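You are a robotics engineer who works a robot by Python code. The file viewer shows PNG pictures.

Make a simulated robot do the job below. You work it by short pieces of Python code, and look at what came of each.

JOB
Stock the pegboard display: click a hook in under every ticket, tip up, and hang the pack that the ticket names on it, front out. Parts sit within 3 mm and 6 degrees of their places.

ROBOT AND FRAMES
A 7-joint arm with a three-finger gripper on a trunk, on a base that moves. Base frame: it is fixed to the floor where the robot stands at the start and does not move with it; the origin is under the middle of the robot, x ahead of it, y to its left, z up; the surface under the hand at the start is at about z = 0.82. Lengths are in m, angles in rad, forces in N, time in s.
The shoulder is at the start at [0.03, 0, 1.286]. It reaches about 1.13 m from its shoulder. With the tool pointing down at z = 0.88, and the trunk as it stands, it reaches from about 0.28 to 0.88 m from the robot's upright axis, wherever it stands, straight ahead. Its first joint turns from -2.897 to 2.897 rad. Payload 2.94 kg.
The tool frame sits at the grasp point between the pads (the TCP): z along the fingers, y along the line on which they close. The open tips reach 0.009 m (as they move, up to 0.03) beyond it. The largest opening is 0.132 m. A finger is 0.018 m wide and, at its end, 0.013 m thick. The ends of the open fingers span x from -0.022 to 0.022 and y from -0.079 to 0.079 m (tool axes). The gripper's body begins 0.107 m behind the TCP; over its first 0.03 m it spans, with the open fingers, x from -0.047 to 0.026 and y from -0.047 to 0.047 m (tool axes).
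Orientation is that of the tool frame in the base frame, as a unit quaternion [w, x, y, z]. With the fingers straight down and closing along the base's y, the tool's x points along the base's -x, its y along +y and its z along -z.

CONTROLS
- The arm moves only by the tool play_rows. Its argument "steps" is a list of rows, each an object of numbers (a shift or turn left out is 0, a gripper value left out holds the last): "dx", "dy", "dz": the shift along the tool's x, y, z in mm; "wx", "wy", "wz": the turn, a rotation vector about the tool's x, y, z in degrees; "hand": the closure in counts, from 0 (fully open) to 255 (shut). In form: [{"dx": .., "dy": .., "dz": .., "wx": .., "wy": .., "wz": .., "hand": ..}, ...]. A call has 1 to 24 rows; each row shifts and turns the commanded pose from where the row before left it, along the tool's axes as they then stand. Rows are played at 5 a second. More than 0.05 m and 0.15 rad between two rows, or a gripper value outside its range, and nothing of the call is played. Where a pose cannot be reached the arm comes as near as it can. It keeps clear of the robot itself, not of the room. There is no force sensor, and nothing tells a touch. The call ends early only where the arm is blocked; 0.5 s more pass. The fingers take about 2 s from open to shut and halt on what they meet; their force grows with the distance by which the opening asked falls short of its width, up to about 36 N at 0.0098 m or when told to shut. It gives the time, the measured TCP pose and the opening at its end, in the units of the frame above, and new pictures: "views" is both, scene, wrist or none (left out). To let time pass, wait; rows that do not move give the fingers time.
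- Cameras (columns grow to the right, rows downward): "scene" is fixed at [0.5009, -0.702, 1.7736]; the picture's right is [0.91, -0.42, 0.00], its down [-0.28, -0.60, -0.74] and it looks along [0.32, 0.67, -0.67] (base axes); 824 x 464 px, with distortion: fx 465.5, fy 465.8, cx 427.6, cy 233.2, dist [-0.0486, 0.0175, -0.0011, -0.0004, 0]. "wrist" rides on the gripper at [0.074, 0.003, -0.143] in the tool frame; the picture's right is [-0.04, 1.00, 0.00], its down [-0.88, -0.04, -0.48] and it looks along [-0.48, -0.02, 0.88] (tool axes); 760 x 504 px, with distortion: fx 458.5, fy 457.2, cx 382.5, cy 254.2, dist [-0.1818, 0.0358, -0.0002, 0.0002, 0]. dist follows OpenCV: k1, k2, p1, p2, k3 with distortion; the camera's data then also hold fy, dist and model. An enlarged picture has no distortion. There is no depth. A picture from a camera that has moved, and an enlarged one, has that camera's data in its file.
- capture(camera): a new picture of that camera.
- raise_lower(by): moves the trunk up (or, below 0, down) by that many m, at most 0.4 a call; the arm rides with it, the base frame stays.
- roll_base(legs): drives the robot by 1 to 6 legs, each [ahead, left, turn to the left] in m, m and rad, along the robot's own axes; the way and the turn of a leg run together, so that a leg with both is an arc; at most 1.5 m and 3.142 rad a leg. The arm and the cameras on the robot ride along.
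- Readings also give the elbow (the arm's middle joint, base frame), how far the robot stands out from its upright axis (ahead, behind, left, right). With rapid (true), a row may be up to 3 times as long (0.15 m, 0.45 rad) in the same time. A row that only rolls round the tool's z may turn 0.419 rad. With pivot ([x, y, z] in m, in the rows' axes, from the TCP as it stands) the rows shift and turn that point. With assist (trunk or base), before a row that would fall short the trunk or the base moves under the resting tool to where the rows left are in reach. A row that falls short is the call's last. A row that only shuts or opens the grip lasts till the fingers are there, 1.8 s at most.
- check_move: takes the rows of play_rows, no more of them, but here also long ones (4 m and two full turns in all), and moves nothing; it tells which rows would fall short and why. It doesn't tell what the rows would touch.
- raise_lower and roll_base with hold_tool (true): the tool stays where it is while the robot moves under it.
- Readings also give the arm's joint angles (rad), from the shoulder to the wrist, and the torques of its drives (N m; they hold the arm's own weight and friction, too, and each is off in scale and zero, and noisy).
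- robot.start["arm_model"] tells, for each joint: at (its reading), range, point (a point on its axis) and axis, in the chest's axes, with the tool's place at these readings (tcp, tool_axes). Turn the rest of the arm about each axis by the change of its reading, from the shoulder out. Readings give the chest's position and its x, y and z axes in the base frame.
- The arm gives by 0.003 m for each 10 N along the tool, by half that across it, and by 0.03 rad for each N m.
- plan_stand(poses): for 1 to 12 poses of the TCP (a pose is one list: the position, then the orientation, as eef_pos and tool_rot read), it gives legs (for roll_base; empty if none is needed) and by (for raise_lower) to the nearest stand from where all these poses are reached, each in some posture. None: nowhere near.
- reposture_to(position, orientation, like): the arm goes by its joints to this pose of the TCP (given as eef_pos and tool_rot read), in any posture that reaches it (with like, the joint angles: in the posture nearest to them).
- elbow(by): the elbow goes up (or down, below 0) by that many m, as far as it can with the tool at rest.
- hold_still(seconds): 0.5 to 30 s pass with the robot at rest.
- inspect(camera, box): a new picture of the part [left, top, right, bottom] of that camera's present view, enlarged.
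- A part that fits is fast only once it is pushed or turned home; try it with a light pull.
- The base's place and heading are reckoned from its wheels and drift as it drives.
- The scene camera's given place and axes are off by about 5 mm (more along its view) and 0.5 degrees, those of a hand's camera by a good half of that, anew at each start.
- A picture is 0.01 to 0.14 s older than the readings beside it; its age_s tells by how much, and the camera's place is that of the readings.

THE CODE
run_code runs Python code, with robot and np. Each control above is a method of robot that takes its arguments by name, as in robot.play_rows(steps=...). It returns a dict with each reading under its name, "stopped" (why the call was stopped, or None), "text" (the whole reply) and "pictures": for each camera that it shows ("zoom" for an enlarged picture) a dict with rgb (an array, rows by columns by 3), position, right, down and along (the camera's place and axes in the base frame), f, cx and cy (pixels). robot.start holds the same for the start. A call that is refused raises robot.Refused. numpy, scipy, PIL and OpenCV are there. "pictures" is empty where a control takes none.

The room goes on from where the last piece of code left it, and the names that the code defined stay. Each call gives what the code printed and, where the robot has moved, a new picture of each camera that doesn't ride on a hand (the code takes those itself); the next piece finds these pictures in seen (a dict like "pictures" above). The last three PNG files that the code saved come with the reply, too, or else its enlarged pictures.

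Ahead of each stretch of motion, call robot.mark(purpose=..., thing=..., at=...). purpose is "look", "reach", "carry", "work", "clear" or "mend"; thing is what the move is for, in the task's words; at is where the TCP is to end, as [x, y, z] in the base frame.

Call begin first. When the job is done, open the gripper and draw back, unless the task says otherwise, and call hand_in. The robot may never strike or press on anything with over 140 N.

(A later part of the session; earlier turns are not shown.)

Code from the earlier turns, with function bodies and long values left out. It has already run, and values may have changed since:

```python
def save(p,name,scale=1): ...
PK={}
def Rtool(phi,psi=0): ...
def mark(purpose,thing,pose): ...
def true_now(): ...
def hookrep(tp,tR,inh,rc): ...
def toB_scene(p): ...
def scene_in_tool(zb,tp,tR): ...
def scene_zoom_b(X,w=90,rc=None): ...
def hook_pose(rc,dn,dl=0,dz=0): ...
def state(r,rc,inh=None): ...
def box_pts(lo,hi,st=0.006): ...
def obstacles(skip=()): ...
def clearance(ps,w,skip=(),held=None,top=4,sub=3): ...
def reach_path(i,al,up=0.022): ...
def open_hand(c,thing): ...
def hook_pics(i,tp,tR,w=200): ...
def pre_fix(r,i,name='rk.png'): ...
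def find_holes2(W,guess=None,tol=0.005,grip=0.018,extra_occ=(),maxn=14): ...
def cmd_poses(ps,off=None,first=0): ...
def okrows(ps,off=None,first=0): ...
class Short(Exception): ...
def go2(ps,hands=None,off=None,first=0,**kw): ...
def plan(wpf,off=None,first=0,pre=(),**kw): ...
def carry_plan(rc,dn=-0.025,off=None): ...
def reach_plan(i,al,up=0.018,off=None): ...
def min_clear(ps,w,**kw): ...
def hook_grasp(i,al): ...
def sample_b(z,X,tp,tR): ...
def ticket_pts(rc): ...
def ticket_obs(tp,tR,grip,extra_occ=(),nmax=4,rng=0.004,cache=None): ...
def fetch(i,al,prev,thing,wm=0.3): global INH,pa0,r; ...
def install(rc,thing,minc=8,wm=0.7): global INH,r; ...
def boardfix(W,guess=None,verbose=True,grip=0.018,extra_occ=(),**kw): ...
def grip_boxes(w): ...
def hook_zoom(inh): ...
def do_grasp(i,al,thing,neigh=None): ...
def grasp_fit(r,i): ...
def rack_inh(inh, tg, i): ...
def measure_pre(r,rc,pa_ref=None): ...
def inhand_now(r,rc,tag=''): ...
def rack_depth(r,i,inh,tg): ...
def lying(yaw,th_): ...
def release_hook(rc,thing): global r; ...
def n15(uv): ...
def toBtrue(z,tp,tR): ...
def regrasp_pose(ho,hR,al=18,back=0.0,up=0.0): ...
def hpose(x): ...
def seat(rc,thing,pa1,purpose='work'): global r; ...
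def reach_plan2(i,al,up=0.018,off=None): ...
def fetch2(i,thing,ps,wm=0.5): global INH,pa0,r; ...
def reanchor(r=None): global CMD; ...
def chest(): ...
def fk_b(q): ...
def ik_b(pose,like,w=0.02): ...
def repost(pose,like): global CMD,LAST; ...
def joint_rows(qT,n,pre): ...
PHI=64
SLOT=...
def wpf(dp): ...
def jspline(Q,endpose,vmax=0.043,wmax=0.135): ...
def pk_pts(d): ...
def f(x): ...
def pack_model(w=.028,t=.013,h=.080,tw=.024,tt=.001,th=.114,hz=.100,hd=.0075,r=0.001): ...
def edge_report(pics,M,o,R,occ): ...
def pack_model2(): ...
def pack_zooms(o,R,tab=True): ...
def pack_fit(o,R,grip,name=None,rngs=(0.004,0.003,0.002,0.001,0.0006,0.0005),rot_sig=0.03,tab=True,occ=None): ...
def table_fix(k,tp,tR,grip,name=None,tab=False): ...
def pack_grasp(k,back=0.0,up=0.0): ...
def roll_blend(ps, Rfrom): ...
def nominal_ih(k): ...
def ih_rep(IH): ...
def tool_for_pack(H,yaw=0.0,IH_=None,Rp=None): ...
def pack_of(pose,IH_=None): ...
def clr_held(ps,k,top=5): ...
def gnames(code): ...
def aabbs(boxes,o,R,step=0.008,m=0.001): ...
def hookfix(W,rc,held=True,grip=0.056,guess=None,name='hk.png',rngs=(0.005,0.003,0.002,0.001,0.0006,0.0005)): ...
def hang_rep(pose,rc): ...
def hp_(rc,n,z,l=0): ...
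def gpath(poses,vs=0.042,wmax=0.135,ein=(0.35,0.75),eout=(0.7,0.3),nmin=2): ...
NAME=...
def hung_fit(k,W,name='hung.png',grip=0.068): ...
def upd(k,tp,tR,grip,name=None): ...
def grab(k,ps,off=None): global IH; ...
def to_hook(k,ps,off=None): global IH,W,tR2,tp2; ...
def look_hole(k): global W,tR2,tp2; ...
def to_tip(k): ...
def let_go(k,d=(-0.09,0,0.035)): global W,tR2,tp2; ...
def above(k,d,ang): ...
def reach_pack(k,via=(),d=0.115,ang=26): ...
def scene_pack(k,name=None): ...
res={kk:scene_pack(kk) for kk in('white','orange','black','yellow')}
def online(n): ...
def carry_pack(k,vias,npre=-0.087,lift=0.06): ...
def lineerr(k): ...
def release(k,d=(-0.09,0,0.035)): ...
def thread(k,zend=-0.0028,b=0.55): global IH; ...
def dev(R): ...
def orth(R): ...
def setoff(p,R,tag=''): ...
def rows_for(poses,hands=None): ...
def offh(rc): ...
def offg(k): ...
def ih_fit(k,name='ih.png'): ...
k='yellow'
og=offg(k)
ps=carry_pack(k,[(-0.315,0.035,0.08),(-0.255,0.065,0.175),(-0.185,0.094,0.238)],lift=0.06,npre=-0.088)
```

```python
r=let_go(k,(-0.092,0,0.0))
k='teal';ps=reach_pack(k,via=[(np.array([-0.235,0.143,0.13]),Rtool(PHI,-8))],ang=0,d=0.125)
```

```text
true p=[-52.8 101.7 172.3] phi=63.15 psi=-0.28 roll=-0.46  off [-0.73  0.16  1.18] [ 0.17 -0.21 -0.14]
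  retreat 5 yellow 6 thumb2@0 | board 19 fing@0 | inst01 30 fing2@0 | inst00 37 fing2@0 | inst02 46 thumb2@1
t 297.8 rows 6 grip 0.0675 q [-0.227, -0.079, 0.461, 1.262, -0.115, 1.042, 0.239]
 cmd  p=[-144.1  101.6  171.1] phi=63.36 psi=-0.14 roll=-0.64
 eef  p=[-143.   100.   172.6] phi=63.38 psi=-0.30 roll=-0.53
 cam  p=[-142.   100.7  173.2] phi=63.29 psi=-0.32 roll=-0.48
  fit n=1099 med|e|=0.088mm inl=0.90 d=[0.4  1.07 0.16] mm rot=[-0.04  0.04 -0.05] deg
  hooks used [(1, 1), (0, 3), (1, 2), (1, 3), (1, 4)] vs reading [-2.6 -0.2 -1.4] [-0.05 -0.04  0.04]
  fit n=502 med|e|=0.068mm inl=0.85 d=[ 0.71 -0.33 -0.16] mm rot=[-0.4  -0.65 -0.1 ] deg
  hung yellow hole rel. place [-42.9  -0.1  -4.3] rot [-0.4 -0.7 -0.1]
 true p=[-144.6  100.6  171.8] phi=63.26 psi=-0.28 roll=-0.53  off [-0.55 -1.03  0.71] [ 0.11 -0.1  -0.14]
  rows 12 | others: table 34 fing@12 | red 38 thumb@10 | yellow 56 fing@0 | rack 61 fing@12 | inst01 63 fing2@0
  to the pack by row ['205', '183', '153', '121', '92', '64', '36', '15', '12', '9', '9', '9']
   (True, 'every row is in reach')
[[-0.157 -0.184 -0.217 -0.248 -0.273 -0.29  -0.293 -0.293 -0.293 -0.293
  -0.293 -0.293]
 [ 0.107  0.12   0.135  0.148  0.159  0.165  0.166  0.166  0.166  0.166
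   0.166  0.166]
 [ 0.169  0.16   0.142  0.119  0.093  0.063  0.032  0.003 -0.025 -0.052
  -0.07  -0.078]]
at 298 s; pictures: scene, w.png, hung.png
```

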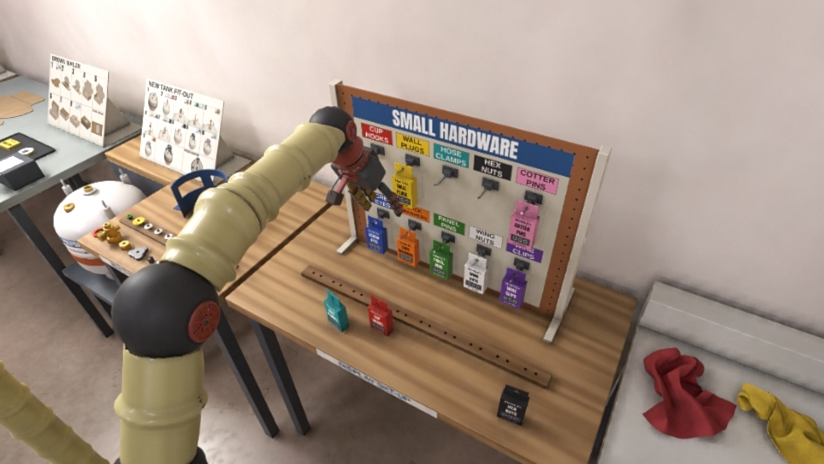

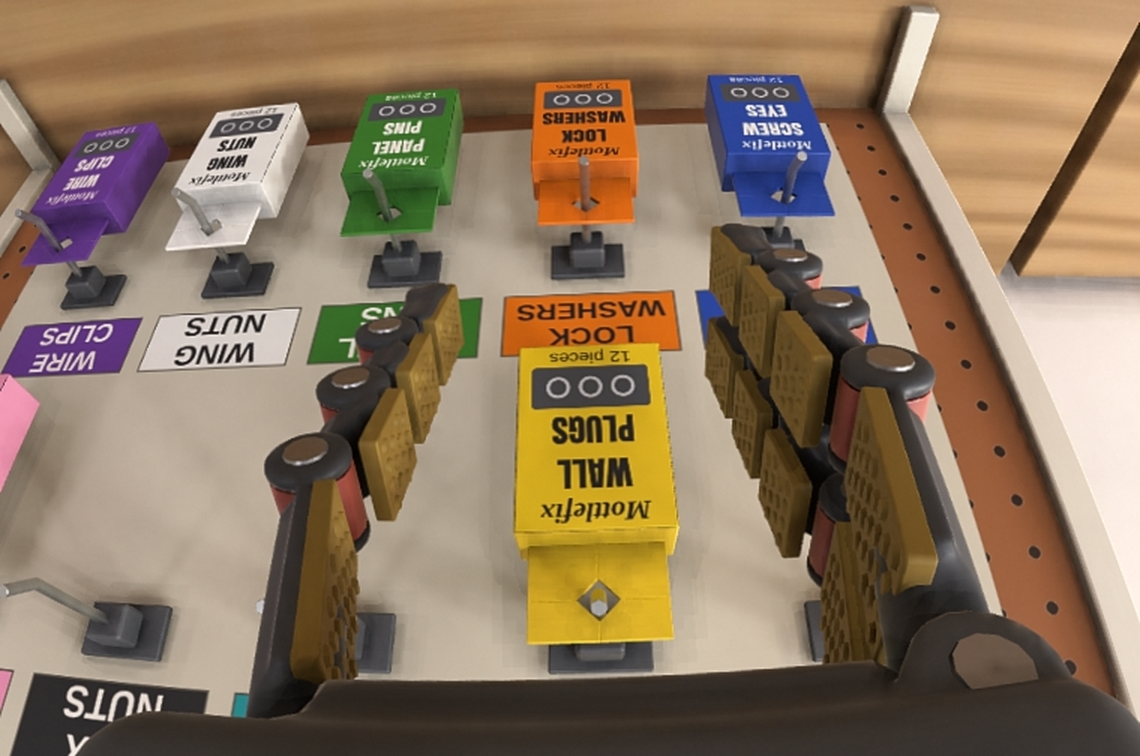

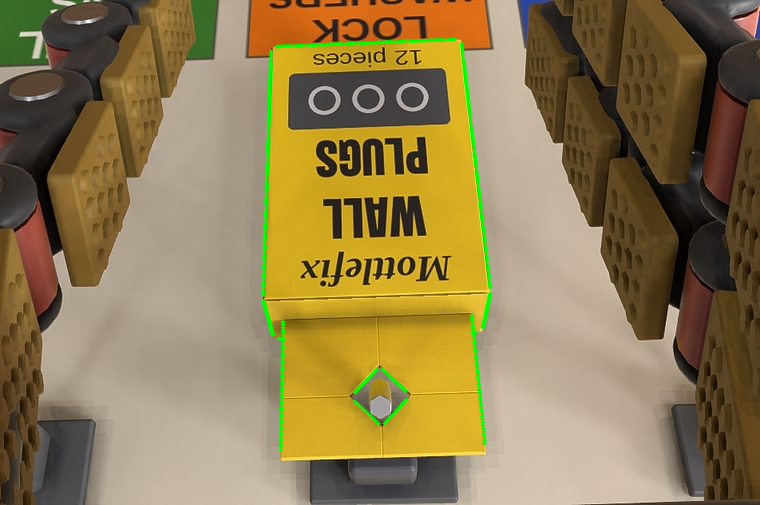

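```python
og=offg(k);og[0]+=[-0.0008,-0.0003,0.001]
r=grab(k,ps,off=og)
ps=carry_pack(k,[(-0.275,0.15,0.08),(-0.23,0.085,0.175),(-0.175,0.015,0.238)],lift=0.06,npre=-0.088)
```

```text
t 301.6 rows 13 grip 0.0553 q [-0.511, -0.346, 0.812, 1.744, -0.503, 0.648, 1.089]
 cmd  p=[-291.2  166.4  -79.2] phi=64.06 psi=-13.62 roll=-0.17
 eef  p=[-291.   165.8  -75.6] phi=64.30 psi=-13.99 roll=-0.26
 cam  p=[-290.3  165.4  -75. ] phi=64.11 psi=-14.06 roll=-0.16
  fit n=431 med|e|=0.018mm inl=0.92 d=[ 0.15  0.01 -0.07] mm rot=[ 0.11  0.03 -0.01] deg
  in hand: hole off (pack axes) mm [ 1.59 -0.46 -1.56] rot deg [0.27 0.64 0.28]
  rows 15 (True, 'every row is in reach')
   inst02 32 held@9 | red 46 held@2 | yellow 56 fing@9 | inst01 58 fing2@9 | inst03 65 thumb2@9 | table 81 held@0
   start: red 43 thumb@2 | rack 61 held@1 | inst10 172 fing@3
   end: inst02 9 held@2 | yellow 30 fing2@3 | inst01 51 fing2@3 | inst03 54 thumb2@3
[[-0.283 -0.283 -0.282 -0.277 -0.268 -0.254 -0.238 -0.221 -0.205 -0.183
  -0.151 -0.123 -0.102 -0.092 -0.088]
 [ 0.163  0.163  0.161  0.153  0.139  0.118  0.095  0.072  0.046  0.021
   0.004  0.     0.     0.     0.   ]
 [-0.037 -0.008  0.032  0.07   0.105  0.136  0.163  0.19   0.216  0.236
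   0.24   0.24   0.23   0.221  0.218]]
at 302 s; pictures: scene, w.png, ih.png
```

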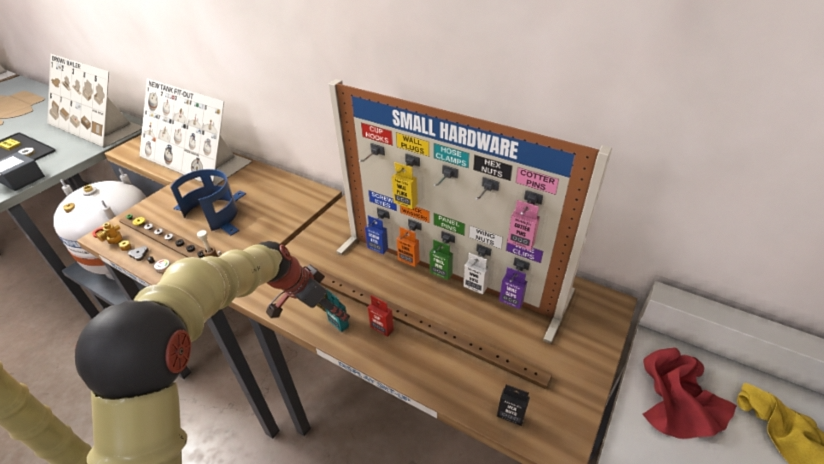

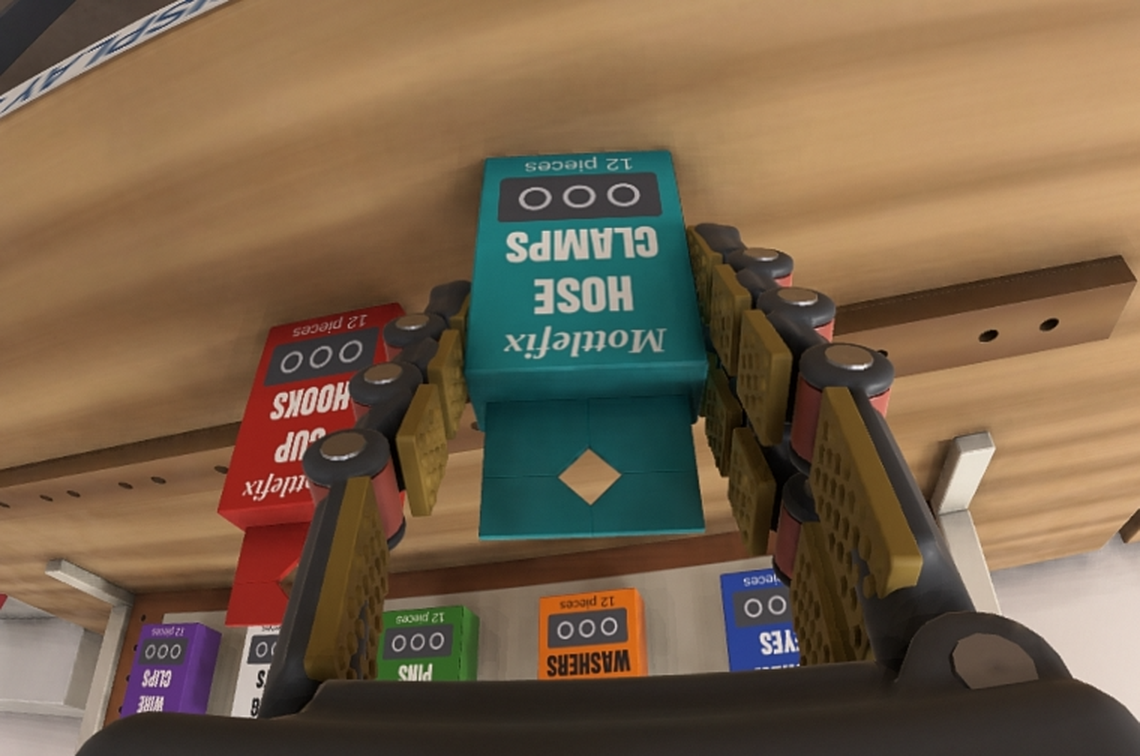

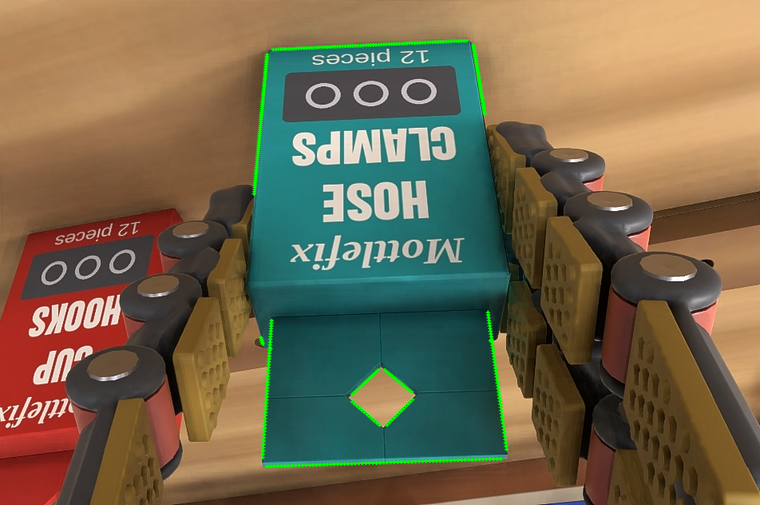

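```python
DOFF=np.array([0.0028,0.0012,0.0016])
r=to_hook(k,ps,offh(SLOT[k]));lineerr(k)
```

```text
t 305.1 rows 15 grip 0.0553 q [-0.031, 0.047, 0.377, 1.162, -0.014, 1.089, 0.019]
 cmd  p=[-98.3  -0.2 190.8] phi=63.55 psi=-0.18 roll=-0.49
 eef  p=[-97.2  -2.4 191.5] phi=63.49 psi=-0.54 roll=-0.44
 cam  p=[-98.   -1.5 192. ] phi=63.39 psi=-0.66 roll=-0.43
  fit n=433 med|e|=0.031mm inl=0.92 d=[ 0.02  0.06 -0.04] mm rot=[0.03 0.   0.06] deg
  in hand: hole off (pack axes) mm [ 1.61 -0.41 -1.6 ] rot deg [0.31 0.65 0.34]
  fit n=1144 med|e|=0.096mm inl=0.80 d=[-0.33 -1.31  0.4 ] mm rot=[-0.02  0.02  0.09] deg
  hooks used [(0, 2), (0, 4), (1, 1), (1, 3), (1, 4), (1, 0)] vs reading [-0.6  1.3 -1.7] [ 0.09 -0.02  0.02]
  hole rel. place mm [-88.66  -0.53  13.76] pack rot deg [-0.04  0.02 -0.3 ]
  off the tip line: l -0.5 z -1.1 mm
at 305 s; pictures: scene, w.png, zt.png
```

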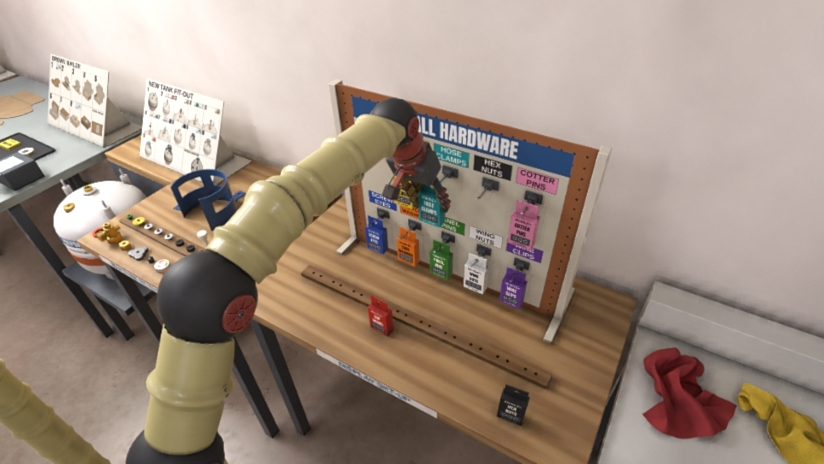

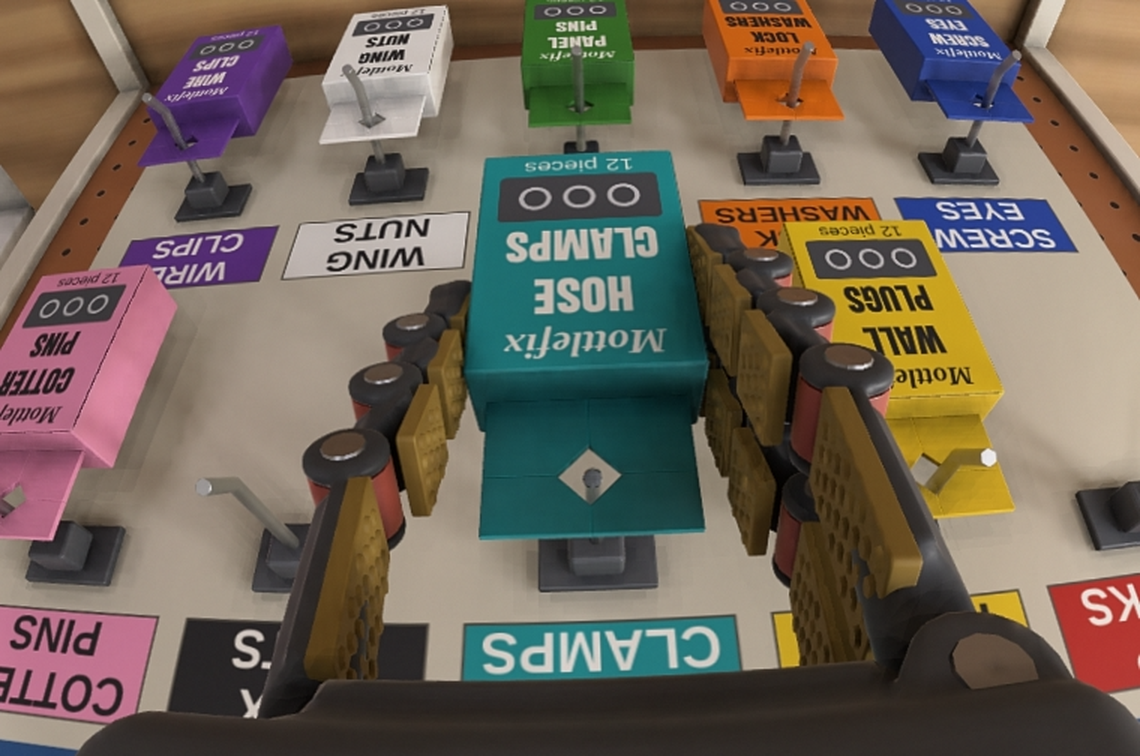

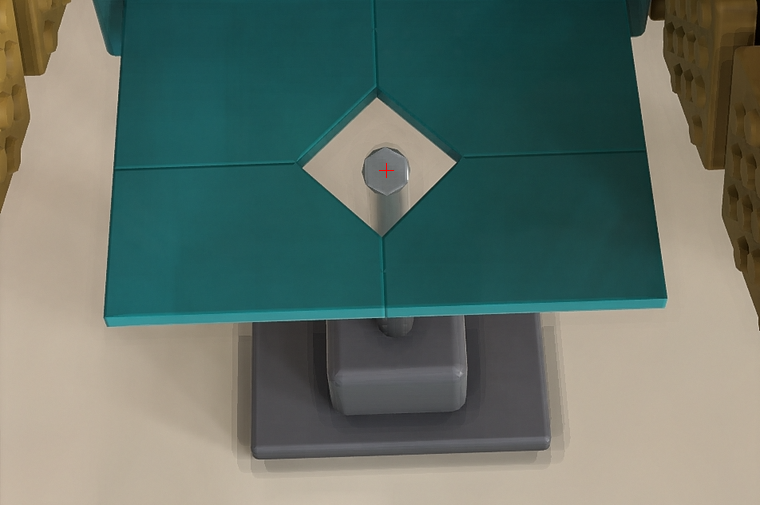

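```python
r=thread(k,zend=-0.0033,b=0.55)
```

```text
true p=[-98.6  -0.2 190.3] phi=63.37 psi=-0.64 roll=-0.34  off [-0.29  0.   -0.47] [ 0.15 -0.18 -0.46]
  offset used [-0.3  0.2 -0.1]
   board 15 fing@7 | yellow 23 fing2@7 | inst01 38 fing2@6 | inst03 47 thumb2@6
t 307.1 rows 8 grip 0.0553 q [-0.031, 0.187, 0.346, 1.045, -0.01, 1.096, 0.009]
 cmd  p=[-47.6   0.1 173.4] phi=63.54 psi=0.12 roll=-0.46
 eef  p=[-46.3  -0.7 175.5] phi=63.43 psi=-0.13 roll=-0.43
 cam  p=[-47.    0.7 175.7] phi=63.39 psi=-0.08 roll=-0.36
  fit n=427 med|e|=0.025mm inl=0.92 d=[-0.05 -0.    0.05] mm rot=[-0.02 -0.02 -0.01] deg
  in hand: hole off (pack axes) mm [ 1.55 -0.41 -1.54] rot deg [0.29 0.63 0.32]
  fit n=1428 med|e|=0.105mm inl=0.83 d=[-0.6  -0.7   0.51] mm rot=[ 0.06  0.   -0.04] deg
  hooks used [(0, 2), (0, 3), (1, 2), (1, 1), (1, 3), (1, 4), (1, 0)] vs reading [-0.3  0.4 -1.9] [-0.04 -0.   -0.06]
  hole rel. place mm [-37.53   0.79  -2.66] pack rot deg [-0.12  0.02  0.18]
at 307 s; pictures: scene, zt.png
```

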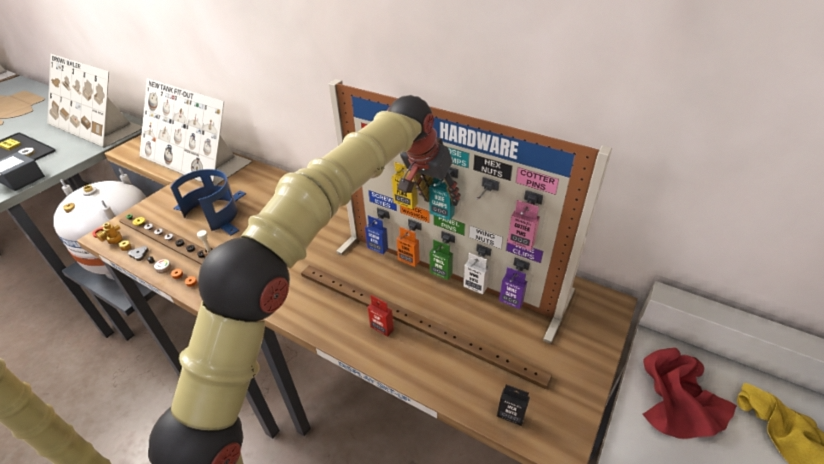

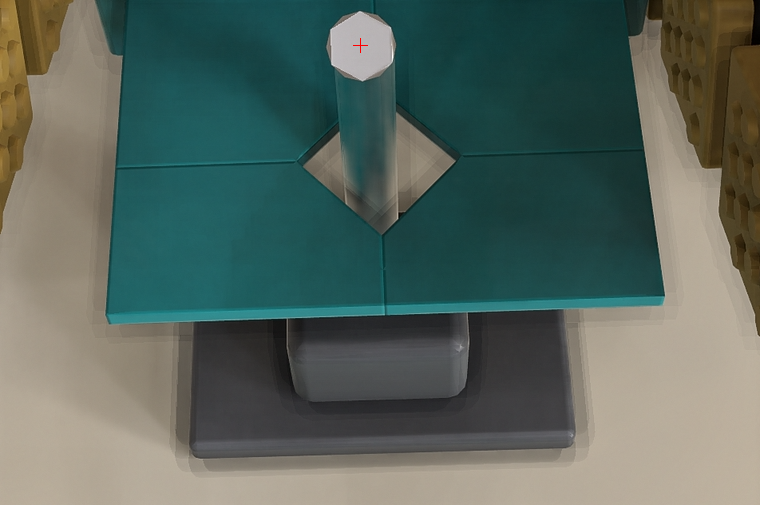

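```python
r=let_go(k,(-0.092,0,0.0))
k='red';ps=reach_pack(k,via=[(np.array([-0.21,0.036,0.13]),Rtool(PHI,-2))],ang=0,d=0.125)
```

```text
true p=[-47.4   1.  173.8] phi=63.39 psi=-0.14 roll=-0.40  off [0.22 0.95 0.45] [ 0.05 -0.15 -0.26]
  retreat 5 teal 5 thumb2@0 | board 14 fing@0 | yellow 16 fing2@0 | inst02 26 fing2@0 | inst01 33 fing2@0
t 309.3 rows 6 grip 0.0674 q [-0.033, -0.08, 0.422, 1.304, -0.012, 1.026, 0.012]
 cmd  p=[-139.6    0.1  173.4] phi=63.54 psi=0.12 roll=-0.46
 eef  p=[-140.9   -0.1  177.1] phi=63.37 psi=-0.06 roll=-0.59
 cam  p=[-140.3    1.   176.1] phi=63.37 psi=-0.22 roll=-0.52
  fit n=849 med|e|=0.090mm inl=0.89 d=[-0.66 -0.77 -2.42] mm rot=[-0.08  0.05  0.07] deg
  hooks used [(1, 2), (1, 3), (1, 4), (1, 0)] vs reading [-1.5  0.7 -1.7] [ 0.07 -0.05  0.08]
  fit n=548 med|e|=0.002mm inl=0.99 d=[0.15 0.17 0.02] mm rot=[ 0.19 -0.5   0.03] deg
  hung teal hole rel. place [-39.6   0.1  -4.1] rot [ 0.2 -0.5  0. ]
 true p=[-141.8    1.7  174.4] phi=63.31 psi=-0.14 roll=-0.45  off [-2.17  1.6   1.01] [ 0.01 -0.22 -0.26]
  rows 12 | others: table 35 fing@12 | rack 42 fing@12 | yellow 56 fing@0 | teal 57 fing@0 | inst02 62 fing2@0
  to the pack by row ['187', '167', '138', '108', '80', '54', '29', '13', '10', '9', '9', '9']
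   (True, 'every row is in reach')
[[-0.153 -0.176 -0.204 -0.226 -0.243 -0.251 -0.251 -0.251 -0.251 -0.251
  -0.251 -0.251]
 [ 0.007  0.019  0.033  0.045  0.055  0.059  0.059  0.059  0.059  0.059
   0.059  0.059]
 [ 0.17   0.158  0.136  0.109  0.081  0.052  0.023 -0.004 -0.029 -0.054
  -0.071 -0.078]]
at 309 s; pictures: scene, w.png, hung.png
```

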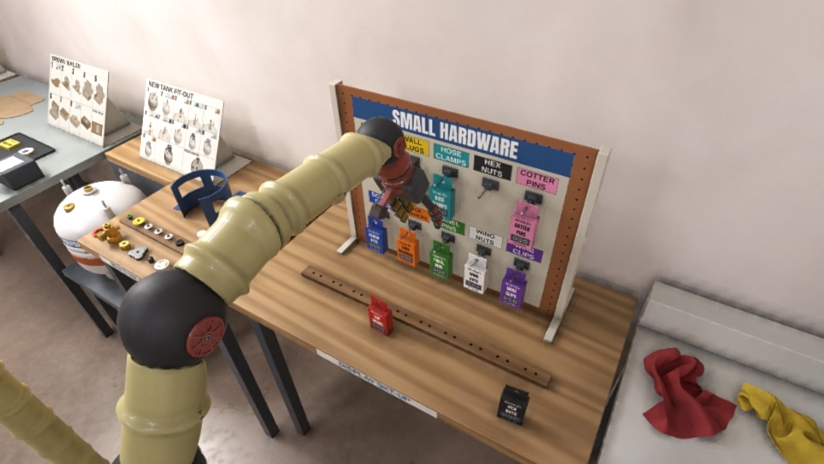

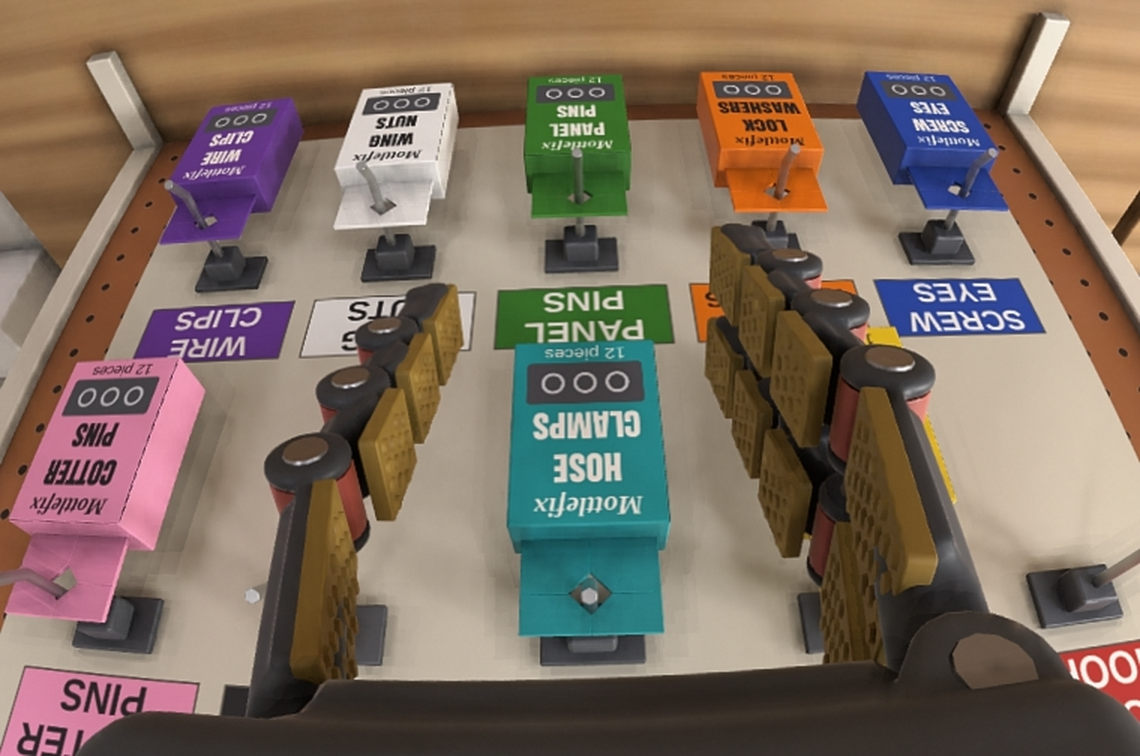

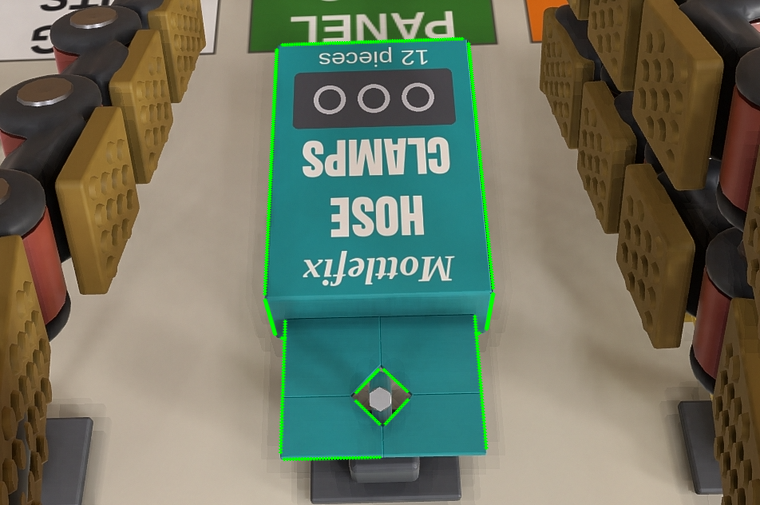

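```python
og=offg(k);og[0]+=[-0.0012,-0.0003,0.0012]
r=grab(k,ps,off=og)
ps=carry_pack(k,[(-0.232,0.08,0.075),(-0.205,0.14,0.17),(-0.168,0.192,0.236)],lift=0.045,npre=-0.088)
```

```text
t 313.2 rows 13 grip 0.0554 q [-0.197, -0.319, 0.75, 1.791, -0.216, 0.487, 0.4]
 cmd  p=[-249.    59.3  -79.2] phi=64.09 psi=-3.27 roll=-0.16
 eef  p=[-246.9   61.6  -76.9] phi=64.39 psi=-3.30 roll=-0.02
 cam  p=[-247.2   62.6  -76.6] phi=64.23 psi=-3.58 roll=-0.08
  fit n=432 med|e|=0.025mm inl=0.92 d=[ 0.16 -0.01 -0.07] mm rot=[ 0.14 -0.    0.4 ] deg
  in hand: hole off (pack axes) mm [ 1.01 -0.41 -0.64] rot deg [0.26 0.61 0.71]
  rows 14 (True, 'every row is in reach')
   inst00 31 held@8 | yellow 64 thumb@8 | inst01 65 thumb2@8 | rack 72 held@0 | table 81 held@0 | board 98 fing@8
   start: rack 25 held@1 | inst11 136 fing@3 | inst12 154 held@3
   end: inst00 8 held@2 | yellow 36 thumb2@3 | inst01 54 thumb2@3 | board 63 fing@3
[[-0.242 -0.242 -0.239 -0.233 -0.226 -0.217 -0.206 -0.195 -0.181 -0.151
  -0.122 -0.102 -0.092 -0.088]
 [ 0.058  0.058  0.064  0.078  0.094  0.115  0.137  0.159  0.181  0.199
   0.203  0.203  0.203  0.203]
 [-0.037 -0.007  0.032  0.069  0.104  0.136  0.166  0.197  0.227  0.239
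   0.24   0.23   0.221  0.218]]
at 313 s; pictures: scene, w.png, ih.png
```

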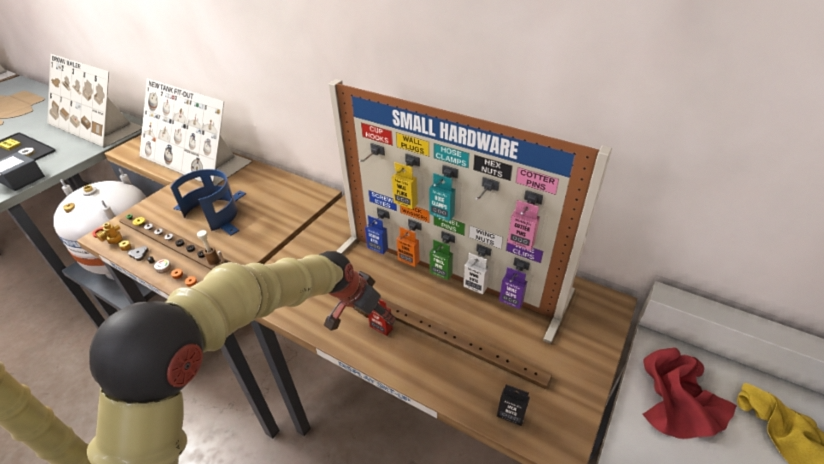

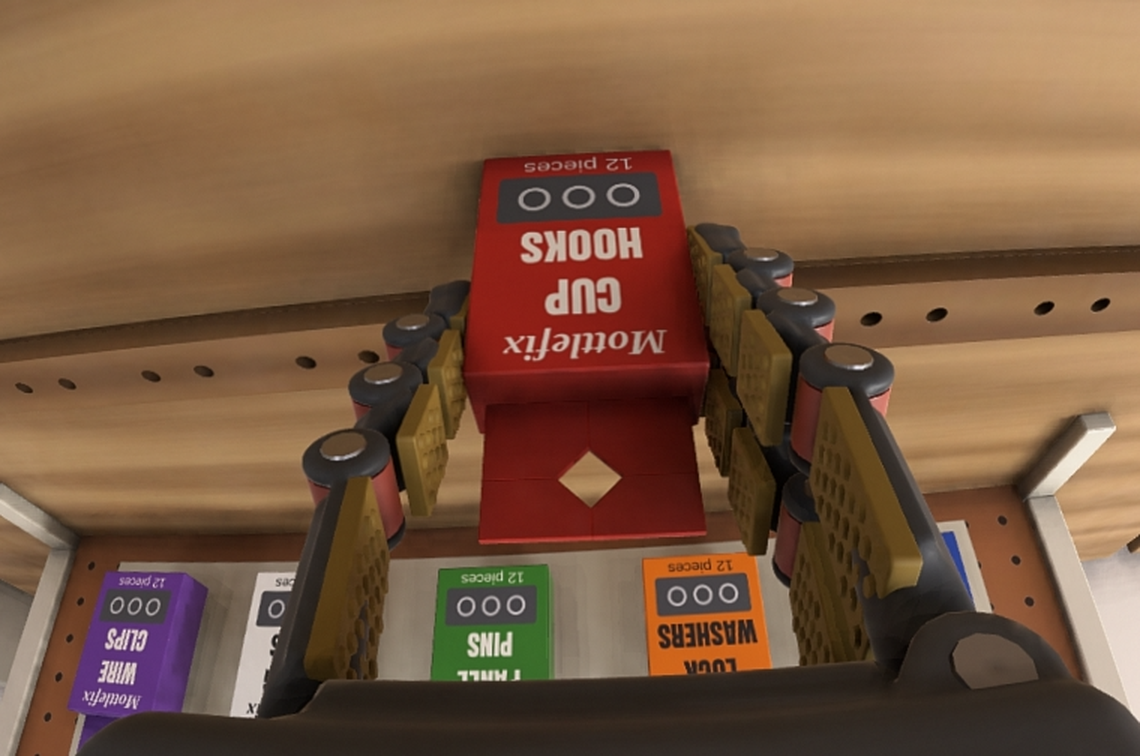

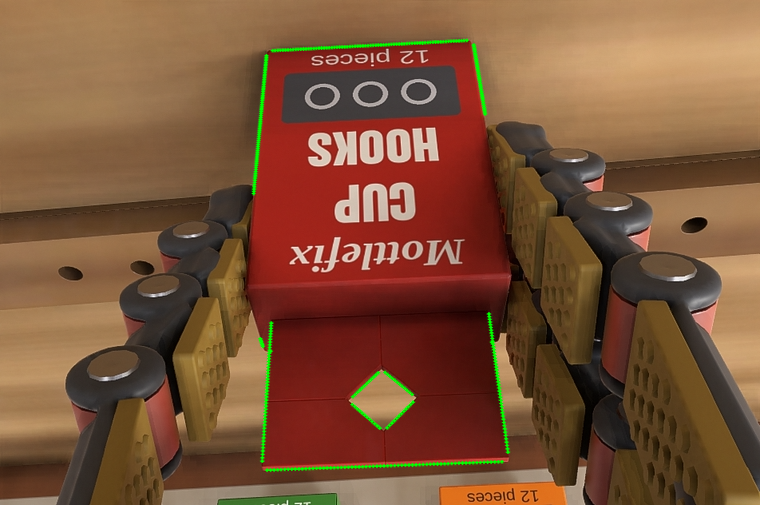

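```python
DOFF=np.array([0.0026,0.001,0.0015])
r=to_hook(k,ps,offh(SLOT[k]));lineerr(k)
```

```text
t 316.4 rows 14 grip 0.0554 q [-0.382, 0.171, 0.318, 1.059, -0.183, 1.166, 0.407]
 cmd  p=[-98.7 203.1 189.1] phi=63.59 psi=-0.61 roll=-0.48
 eef  p=[-97.3 202.4 191. ] phi=63.66 psi=-0.93 roll=-0.54
 cam  p=[-97.8 202.4 192.1] phi=63.62 psi=-1.02 roll=-0.52
  fit n=432 med|e|=0.024mm inl=0.93 d=[ 0.06  0.03 -0.07] mm rot=[ 0.01  0.06 -0.02] deg
  in hand: hole off (pack axes) mm [ 1.1  -0.39 -0.72] rot deg [0.26 0.66 0.69]
  fit n=1088 med|e|=0.101mm inl=0.85 d=[ 0.62 -2.19 -0.28] mm rot=[-0.18 -0.07  0.09] deg
  hooks used [(0, 0), (0, 2), (1, 1), (1, 2), (1, 3)] vs reading [-1.3  2.  -2.5] [0.09 0.07 0.18]
  hole rel. place mm [-89.55   0.92  13.82] pack rot deg [-0.17  0.36 -0.15]
  off the tip line: l 0.9 z -1.6 mm
at 316 s; pictures: scene, w.png, zt.png
```

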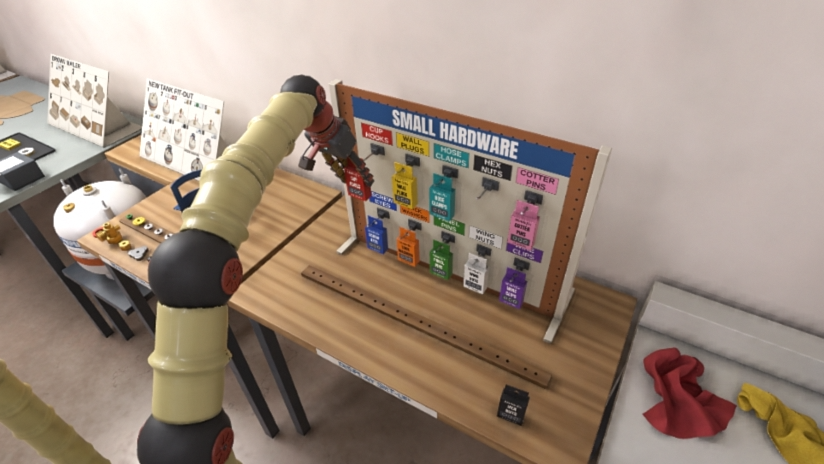

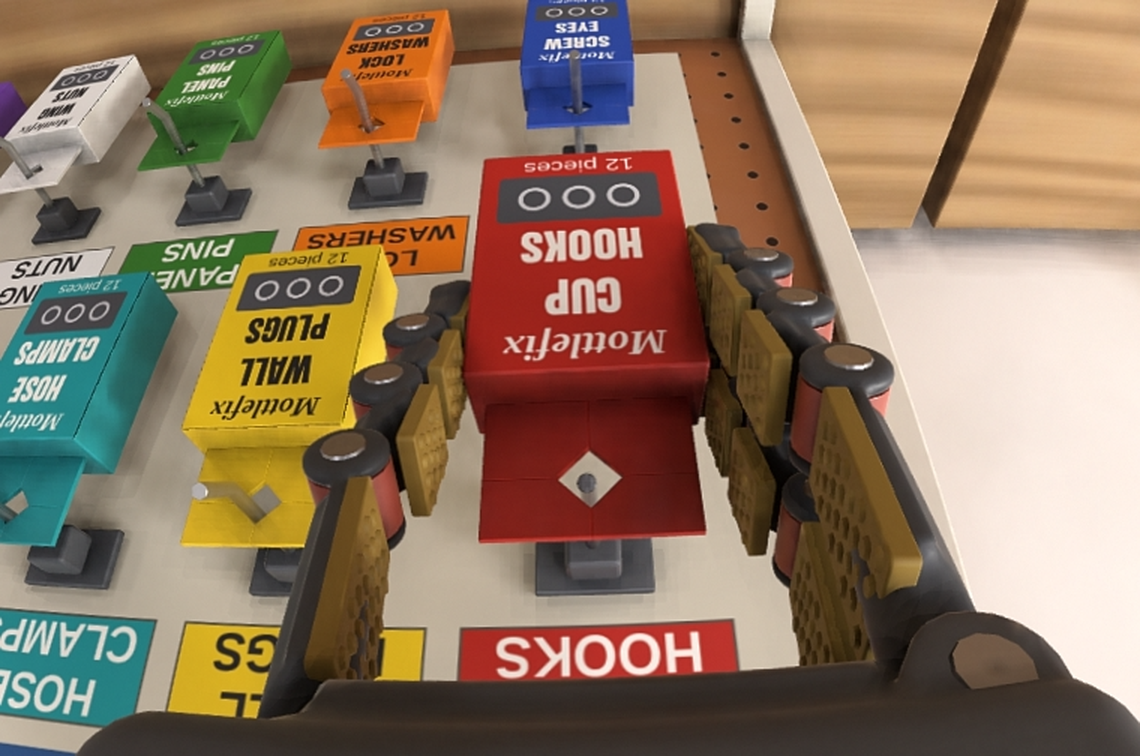

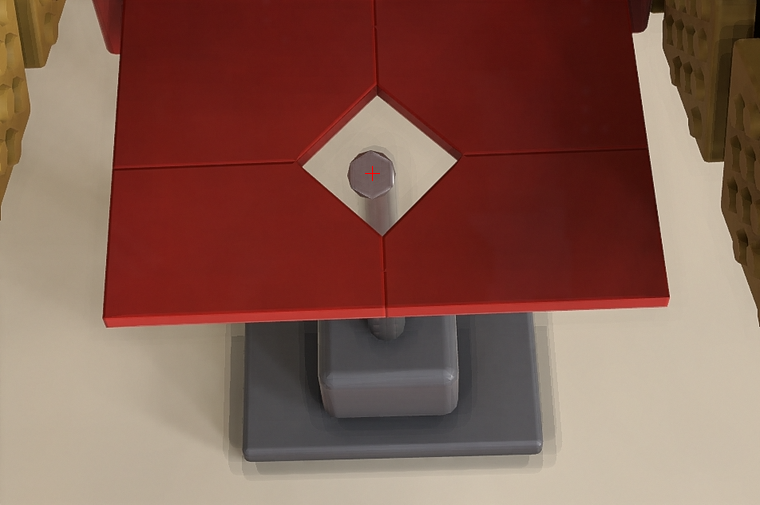

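```python
r=thread(k,zend=-0.0033,b=0.55)
```

```text
true p=[-99.1 204.4 189.5] phi=63.69 psi=-0.84 roll=-0.44  off [-0.38  1.33  0.42] [ 0.04  0.1  -0.23]
  offset used [-0.4  1.   0.7]
   board 14 fing@7 | yellow 24 thumb2@3 | inst01 47 thumb2@6 | post 57 fing2@6
t 318.6 rows 8 grip 0.0554 q [-0.353, 0.302, 0.286, 0.948, -0.168, 1.162, 0.374]
 cmd  p=[-47.  202.6 171.7] phi=63.23 psi=-0.46 roll=-0.30
 eef  p=[-46.9 200.9 173.3] phi=63.21 psi=-0.96 roll=-0.30
 cam  p=[-45.1 201.3 174.7] phi=63.30 psi=-0.95 roll=-0.27
  fit n=427 med|e|=0.030mm inl=0.92 d=[-0.01  0.01  0.04] mm rot=[ 0.01 -0.04  0.06] deg
  in hand: hole off (pack axes) mm [ 1.07 -0.39 -0.68] rot deg [0.28 0.63 0.75]
  fit n=889 med|e|=0.091mm inl=0.87 d=[-0.22  0.58 -0.91] mm rot=[-0.04  0.07  0.04] deg
  hooks used [(0, 0), (0, 1), (1, 0), (1, 1), (1, 2)] vs reading [-3.1  1.7 -2.1] [ 0.04 -0.07  0.04]
  hole rel. place mm [-38.96  -0.62  -3.05] pack rot deg [ 0.05 -0.14 -0.15]
at 319 s; pictures: scene, zt.png
```

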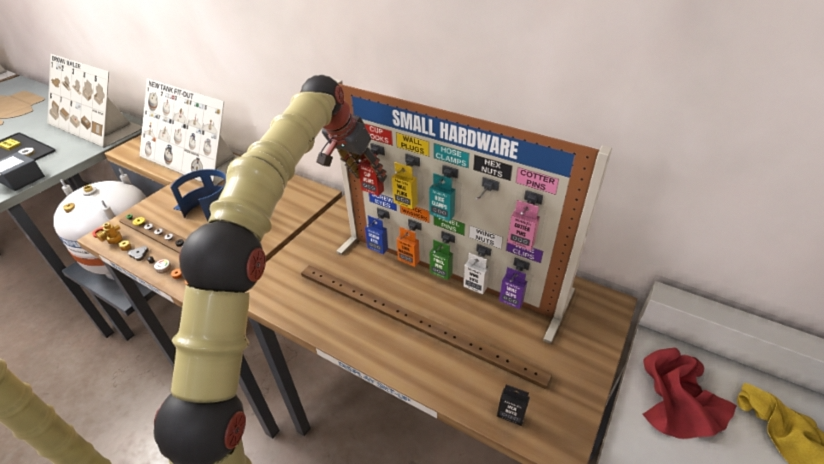

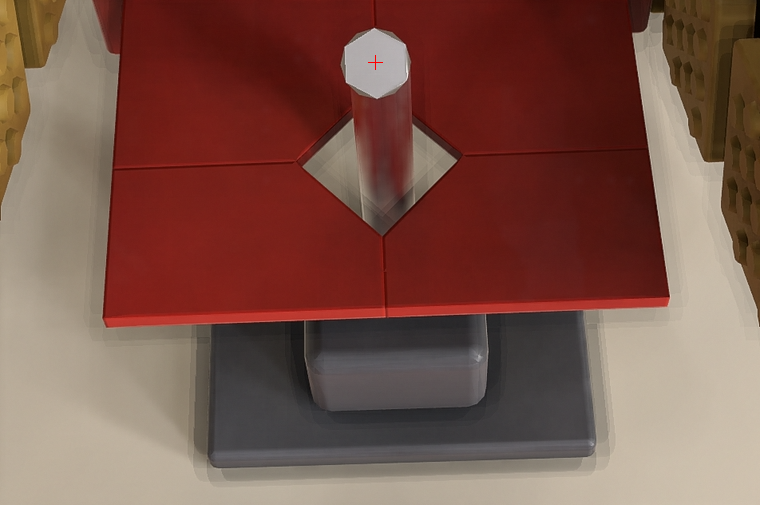

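```python
r=let_go(k,(-0.092,0,0.0))
k='black';ps=reach_pack(k,via=[(np.array([-0.19,0.12,0.158]),Rtool(PHI,1)),(np.array([-0.255,-0.1,0.115]),Rtool(PHI,3.5)),(np.array([-0.298,-0.275,0.072]),Rtool(PHI,5.7))],ang=0,d=0.12)
```

```text
true p=[-48.2 203.  172.6] phi=63.23 psi=-0.90 roll=-0.23  off [-1.25  0.39  0.87] [ 0.08 -0.01 -0.44]
  retreat 5 red 5 fing@2 | board 14 fing@0 | yellow 17 thumb2@1 | inst00 26 fing2@0 | inst01 44 thumb2@0
t 320.6 rows 6 grip 0.0685 q [-0.405, 0.042, 0.377, 1.208, -0.201, 1.087, 0.449]
 cmd  p=[-139.   202.6  171.7] phi=63.23 psi=-0.46 roll=-0.30
 eef  p=[-137.6  200.7  173.5] phi=63.21 psi=-0.96 roll=-0.30
 cam  p=[-137.4  201.3  173.4] phi=63.23 psi=-0.89 roll=-0.39
  fit n=949 med|e|=0.089mm inl=0.88 d=[0.21 0.99 0.65] mm rot=[-0.03  0.11  0.13] deg
  hooks used [(1, 0), (1, 1), (1, 2), (1, 3)] vs reading [-2.2  0.7 -1.2] [ 0.13 -0.11  0.03]
  fit n=502 med|e|=0.001mm inl=1.00 d=[ 0.12 -0.12  0.01] mm rot=[-0.06 -1.   -0.57] deg
  hung red hole rel. place [-41.4  -0.1  -4.1] rot [-0.1 -1.  -0.6]
 true p=[-139.5  202.   172.1] phi=63.12 psi=-0.87 roll=-0.26  off [-0.55 -0.59  0.45] [ 0.04 -0.11 -0.4 ]
  rows 20 | others: table 34 fing@20 | red 52 fing@0 | inst00 59 fing2@0 | yellow 66 thumb@0 | inst01 74 thumb2@0
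  to the pack by row ['486', '457', '418', '379', '339', '300', '262', '224', '187', '152', '121', '98', '82', '64', '38', '15', '12', '9', '9', '9']
   (True, 'every row is in reach')
[[-0.148 -0.165 -0.186 -0.202 -0.215 -0.226 -0.236 -0.246 -0.257 -0.267
  -0.276 -0.285 -0.295 -0.305 -0.31  -0.31  -0.31  -0.31  -0.31  -0.31 ]
 [ 0.19   0.165  0.129  0.091  0.052  0.013 -0.027 -0.067 -0.106 -0.146
  -0.186 -0.225 -0.264 -0.299 -0.316 -0.316 -0.316 -0.316 -0.316 -0.316]
 [ 0.17   0.166  0.16   0.153  0.145  0.138  0.13   0.122  0.114  0.106
   0.098  0.089  0.076  0.06   0.034  0.004 -0.024 -0.052 -0.07  -0.078]]
at 321 s; pictures: scene, w.png, hung.png
```

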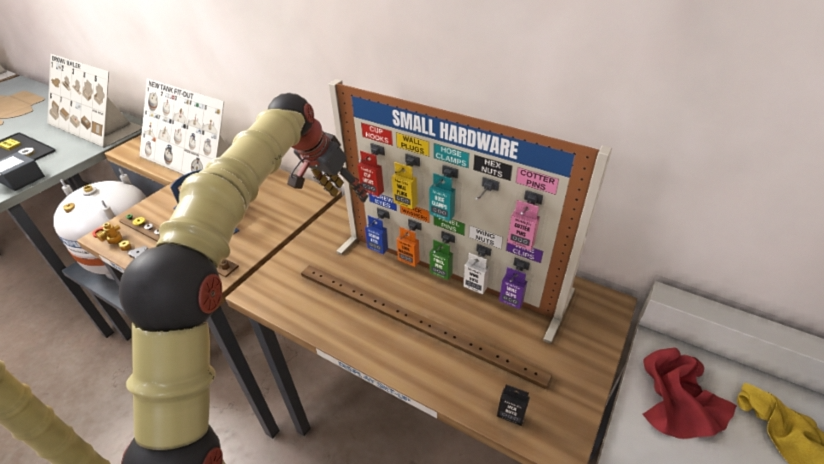

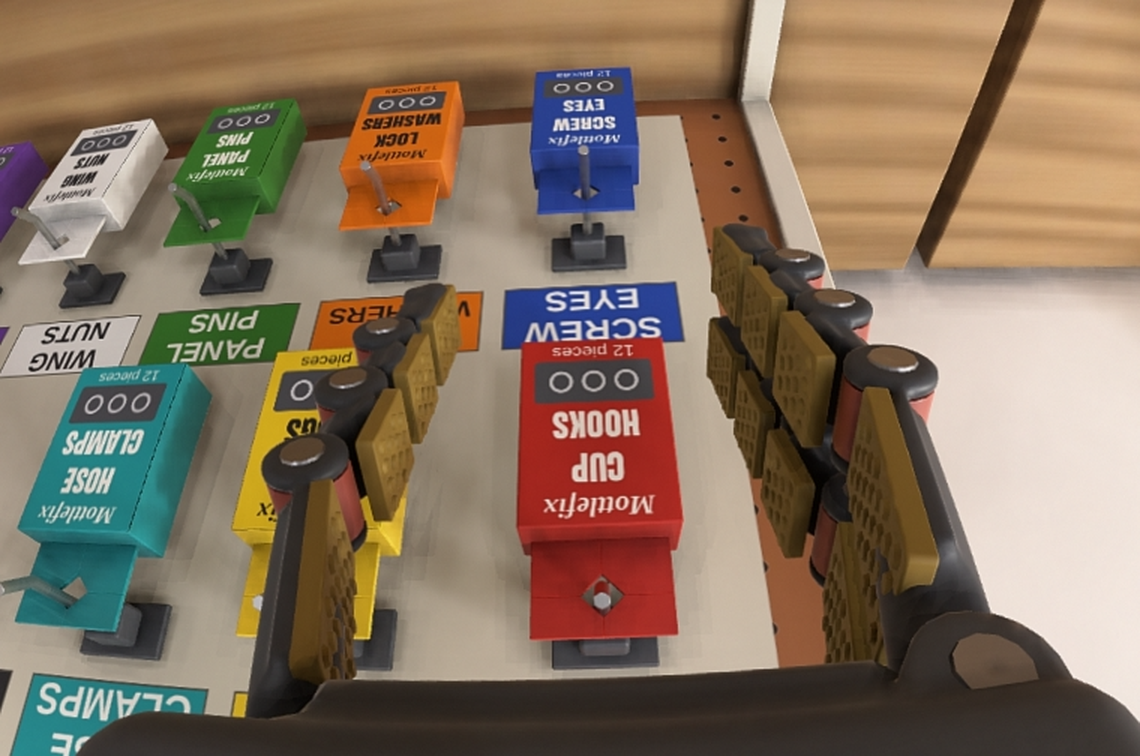

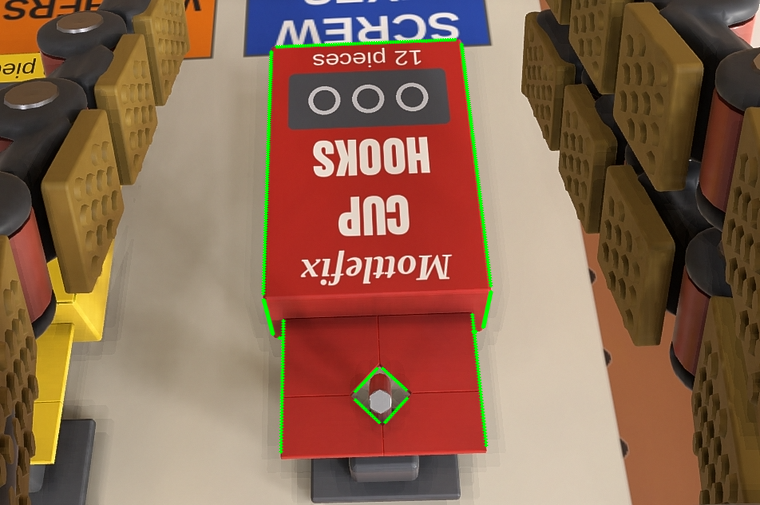

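```python
og=offg(k);og[0]+=[-0.0003,0.0,0.0005]
mark('reach',NAME[k]+' pack',ps[-1])
r=go2(ps+[ps[-1]],[None,None,None,102]+[None]*(len(ps)-4)+[157],off=og);W=r['pictures']['wrist'];save(W,'w.png',1.5)
IH=ih_fit(k);ih_rep(IH)
ps=carry_pack(k,[(-0.283,-0.285,0.075),(-0.23,-0.195,0.175),(-0.172,-0.118,0.237)],lift=0.045,npre=-0.088)
```

```text
t 326.5 rows 21 grip 0.0555 q [0.728, -0.154, 0.71, 1.641, 0.538, 0.71, -1.23]
 cmd  p=[-307.4 -317.4  -77.6] phi=64.12 psi=6.29 roll=-0.14
 eef  p=[-306.6 -318.8  -75.5] phi=64.04 psi=6.22 roll=0.30
 cam  p=[-307.8 -317.4  -75.6] phi=63.94 psi=6.03 roll=0.11
  fit n=429 med|e|=0.012mm inl=0.93 d=[ 0.2   0.02 -0.1 ] mm rot=[-0.16  0.25 -0.1 ] deg
  in hand: hole off (pack axes) mm [ 1.77 -0.04 -1.16] rot deg [-0.08  0.86  0.21]
  rows 15 (True, 'every row is in reach')
   inst03 34 held@9 | inst02 59 fing2@9 | teal 60 fing@9 | inst04 66 thumb2@9 | pink 67 thumb@9 | table 83 held@0
   start: rack 82 held@1 | post 205 held@2 | inst14 206 fing@3
   end: inst03 8 held@2 | teal 32 fing2@3 | pink 36 thumb2@3 | inst02 52 fing2@3
[[-0.3   -0.3   -0.294 -0.285 -0.272 -0.258 -0.242 -0.224 -0.208 -0.187
  -0.155 -0.125 -0.103 -0.092 -0.088]
 [-0.315 -0.315 -0.305 -0.288 -0.266 -0.241 -0.213 -0.186 -0.158 -0.13
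  -0.109 -0.102 -0.102 -0.102 -0.102]
 [-0.036 -0.005  0.034  0.07   0.103  0.132  0.158  0.183  0.209  0.231
   0.239  0.24   0.23   0.221  0.218]]
at 327 s; pictures: scene, w.png, ih.png
```

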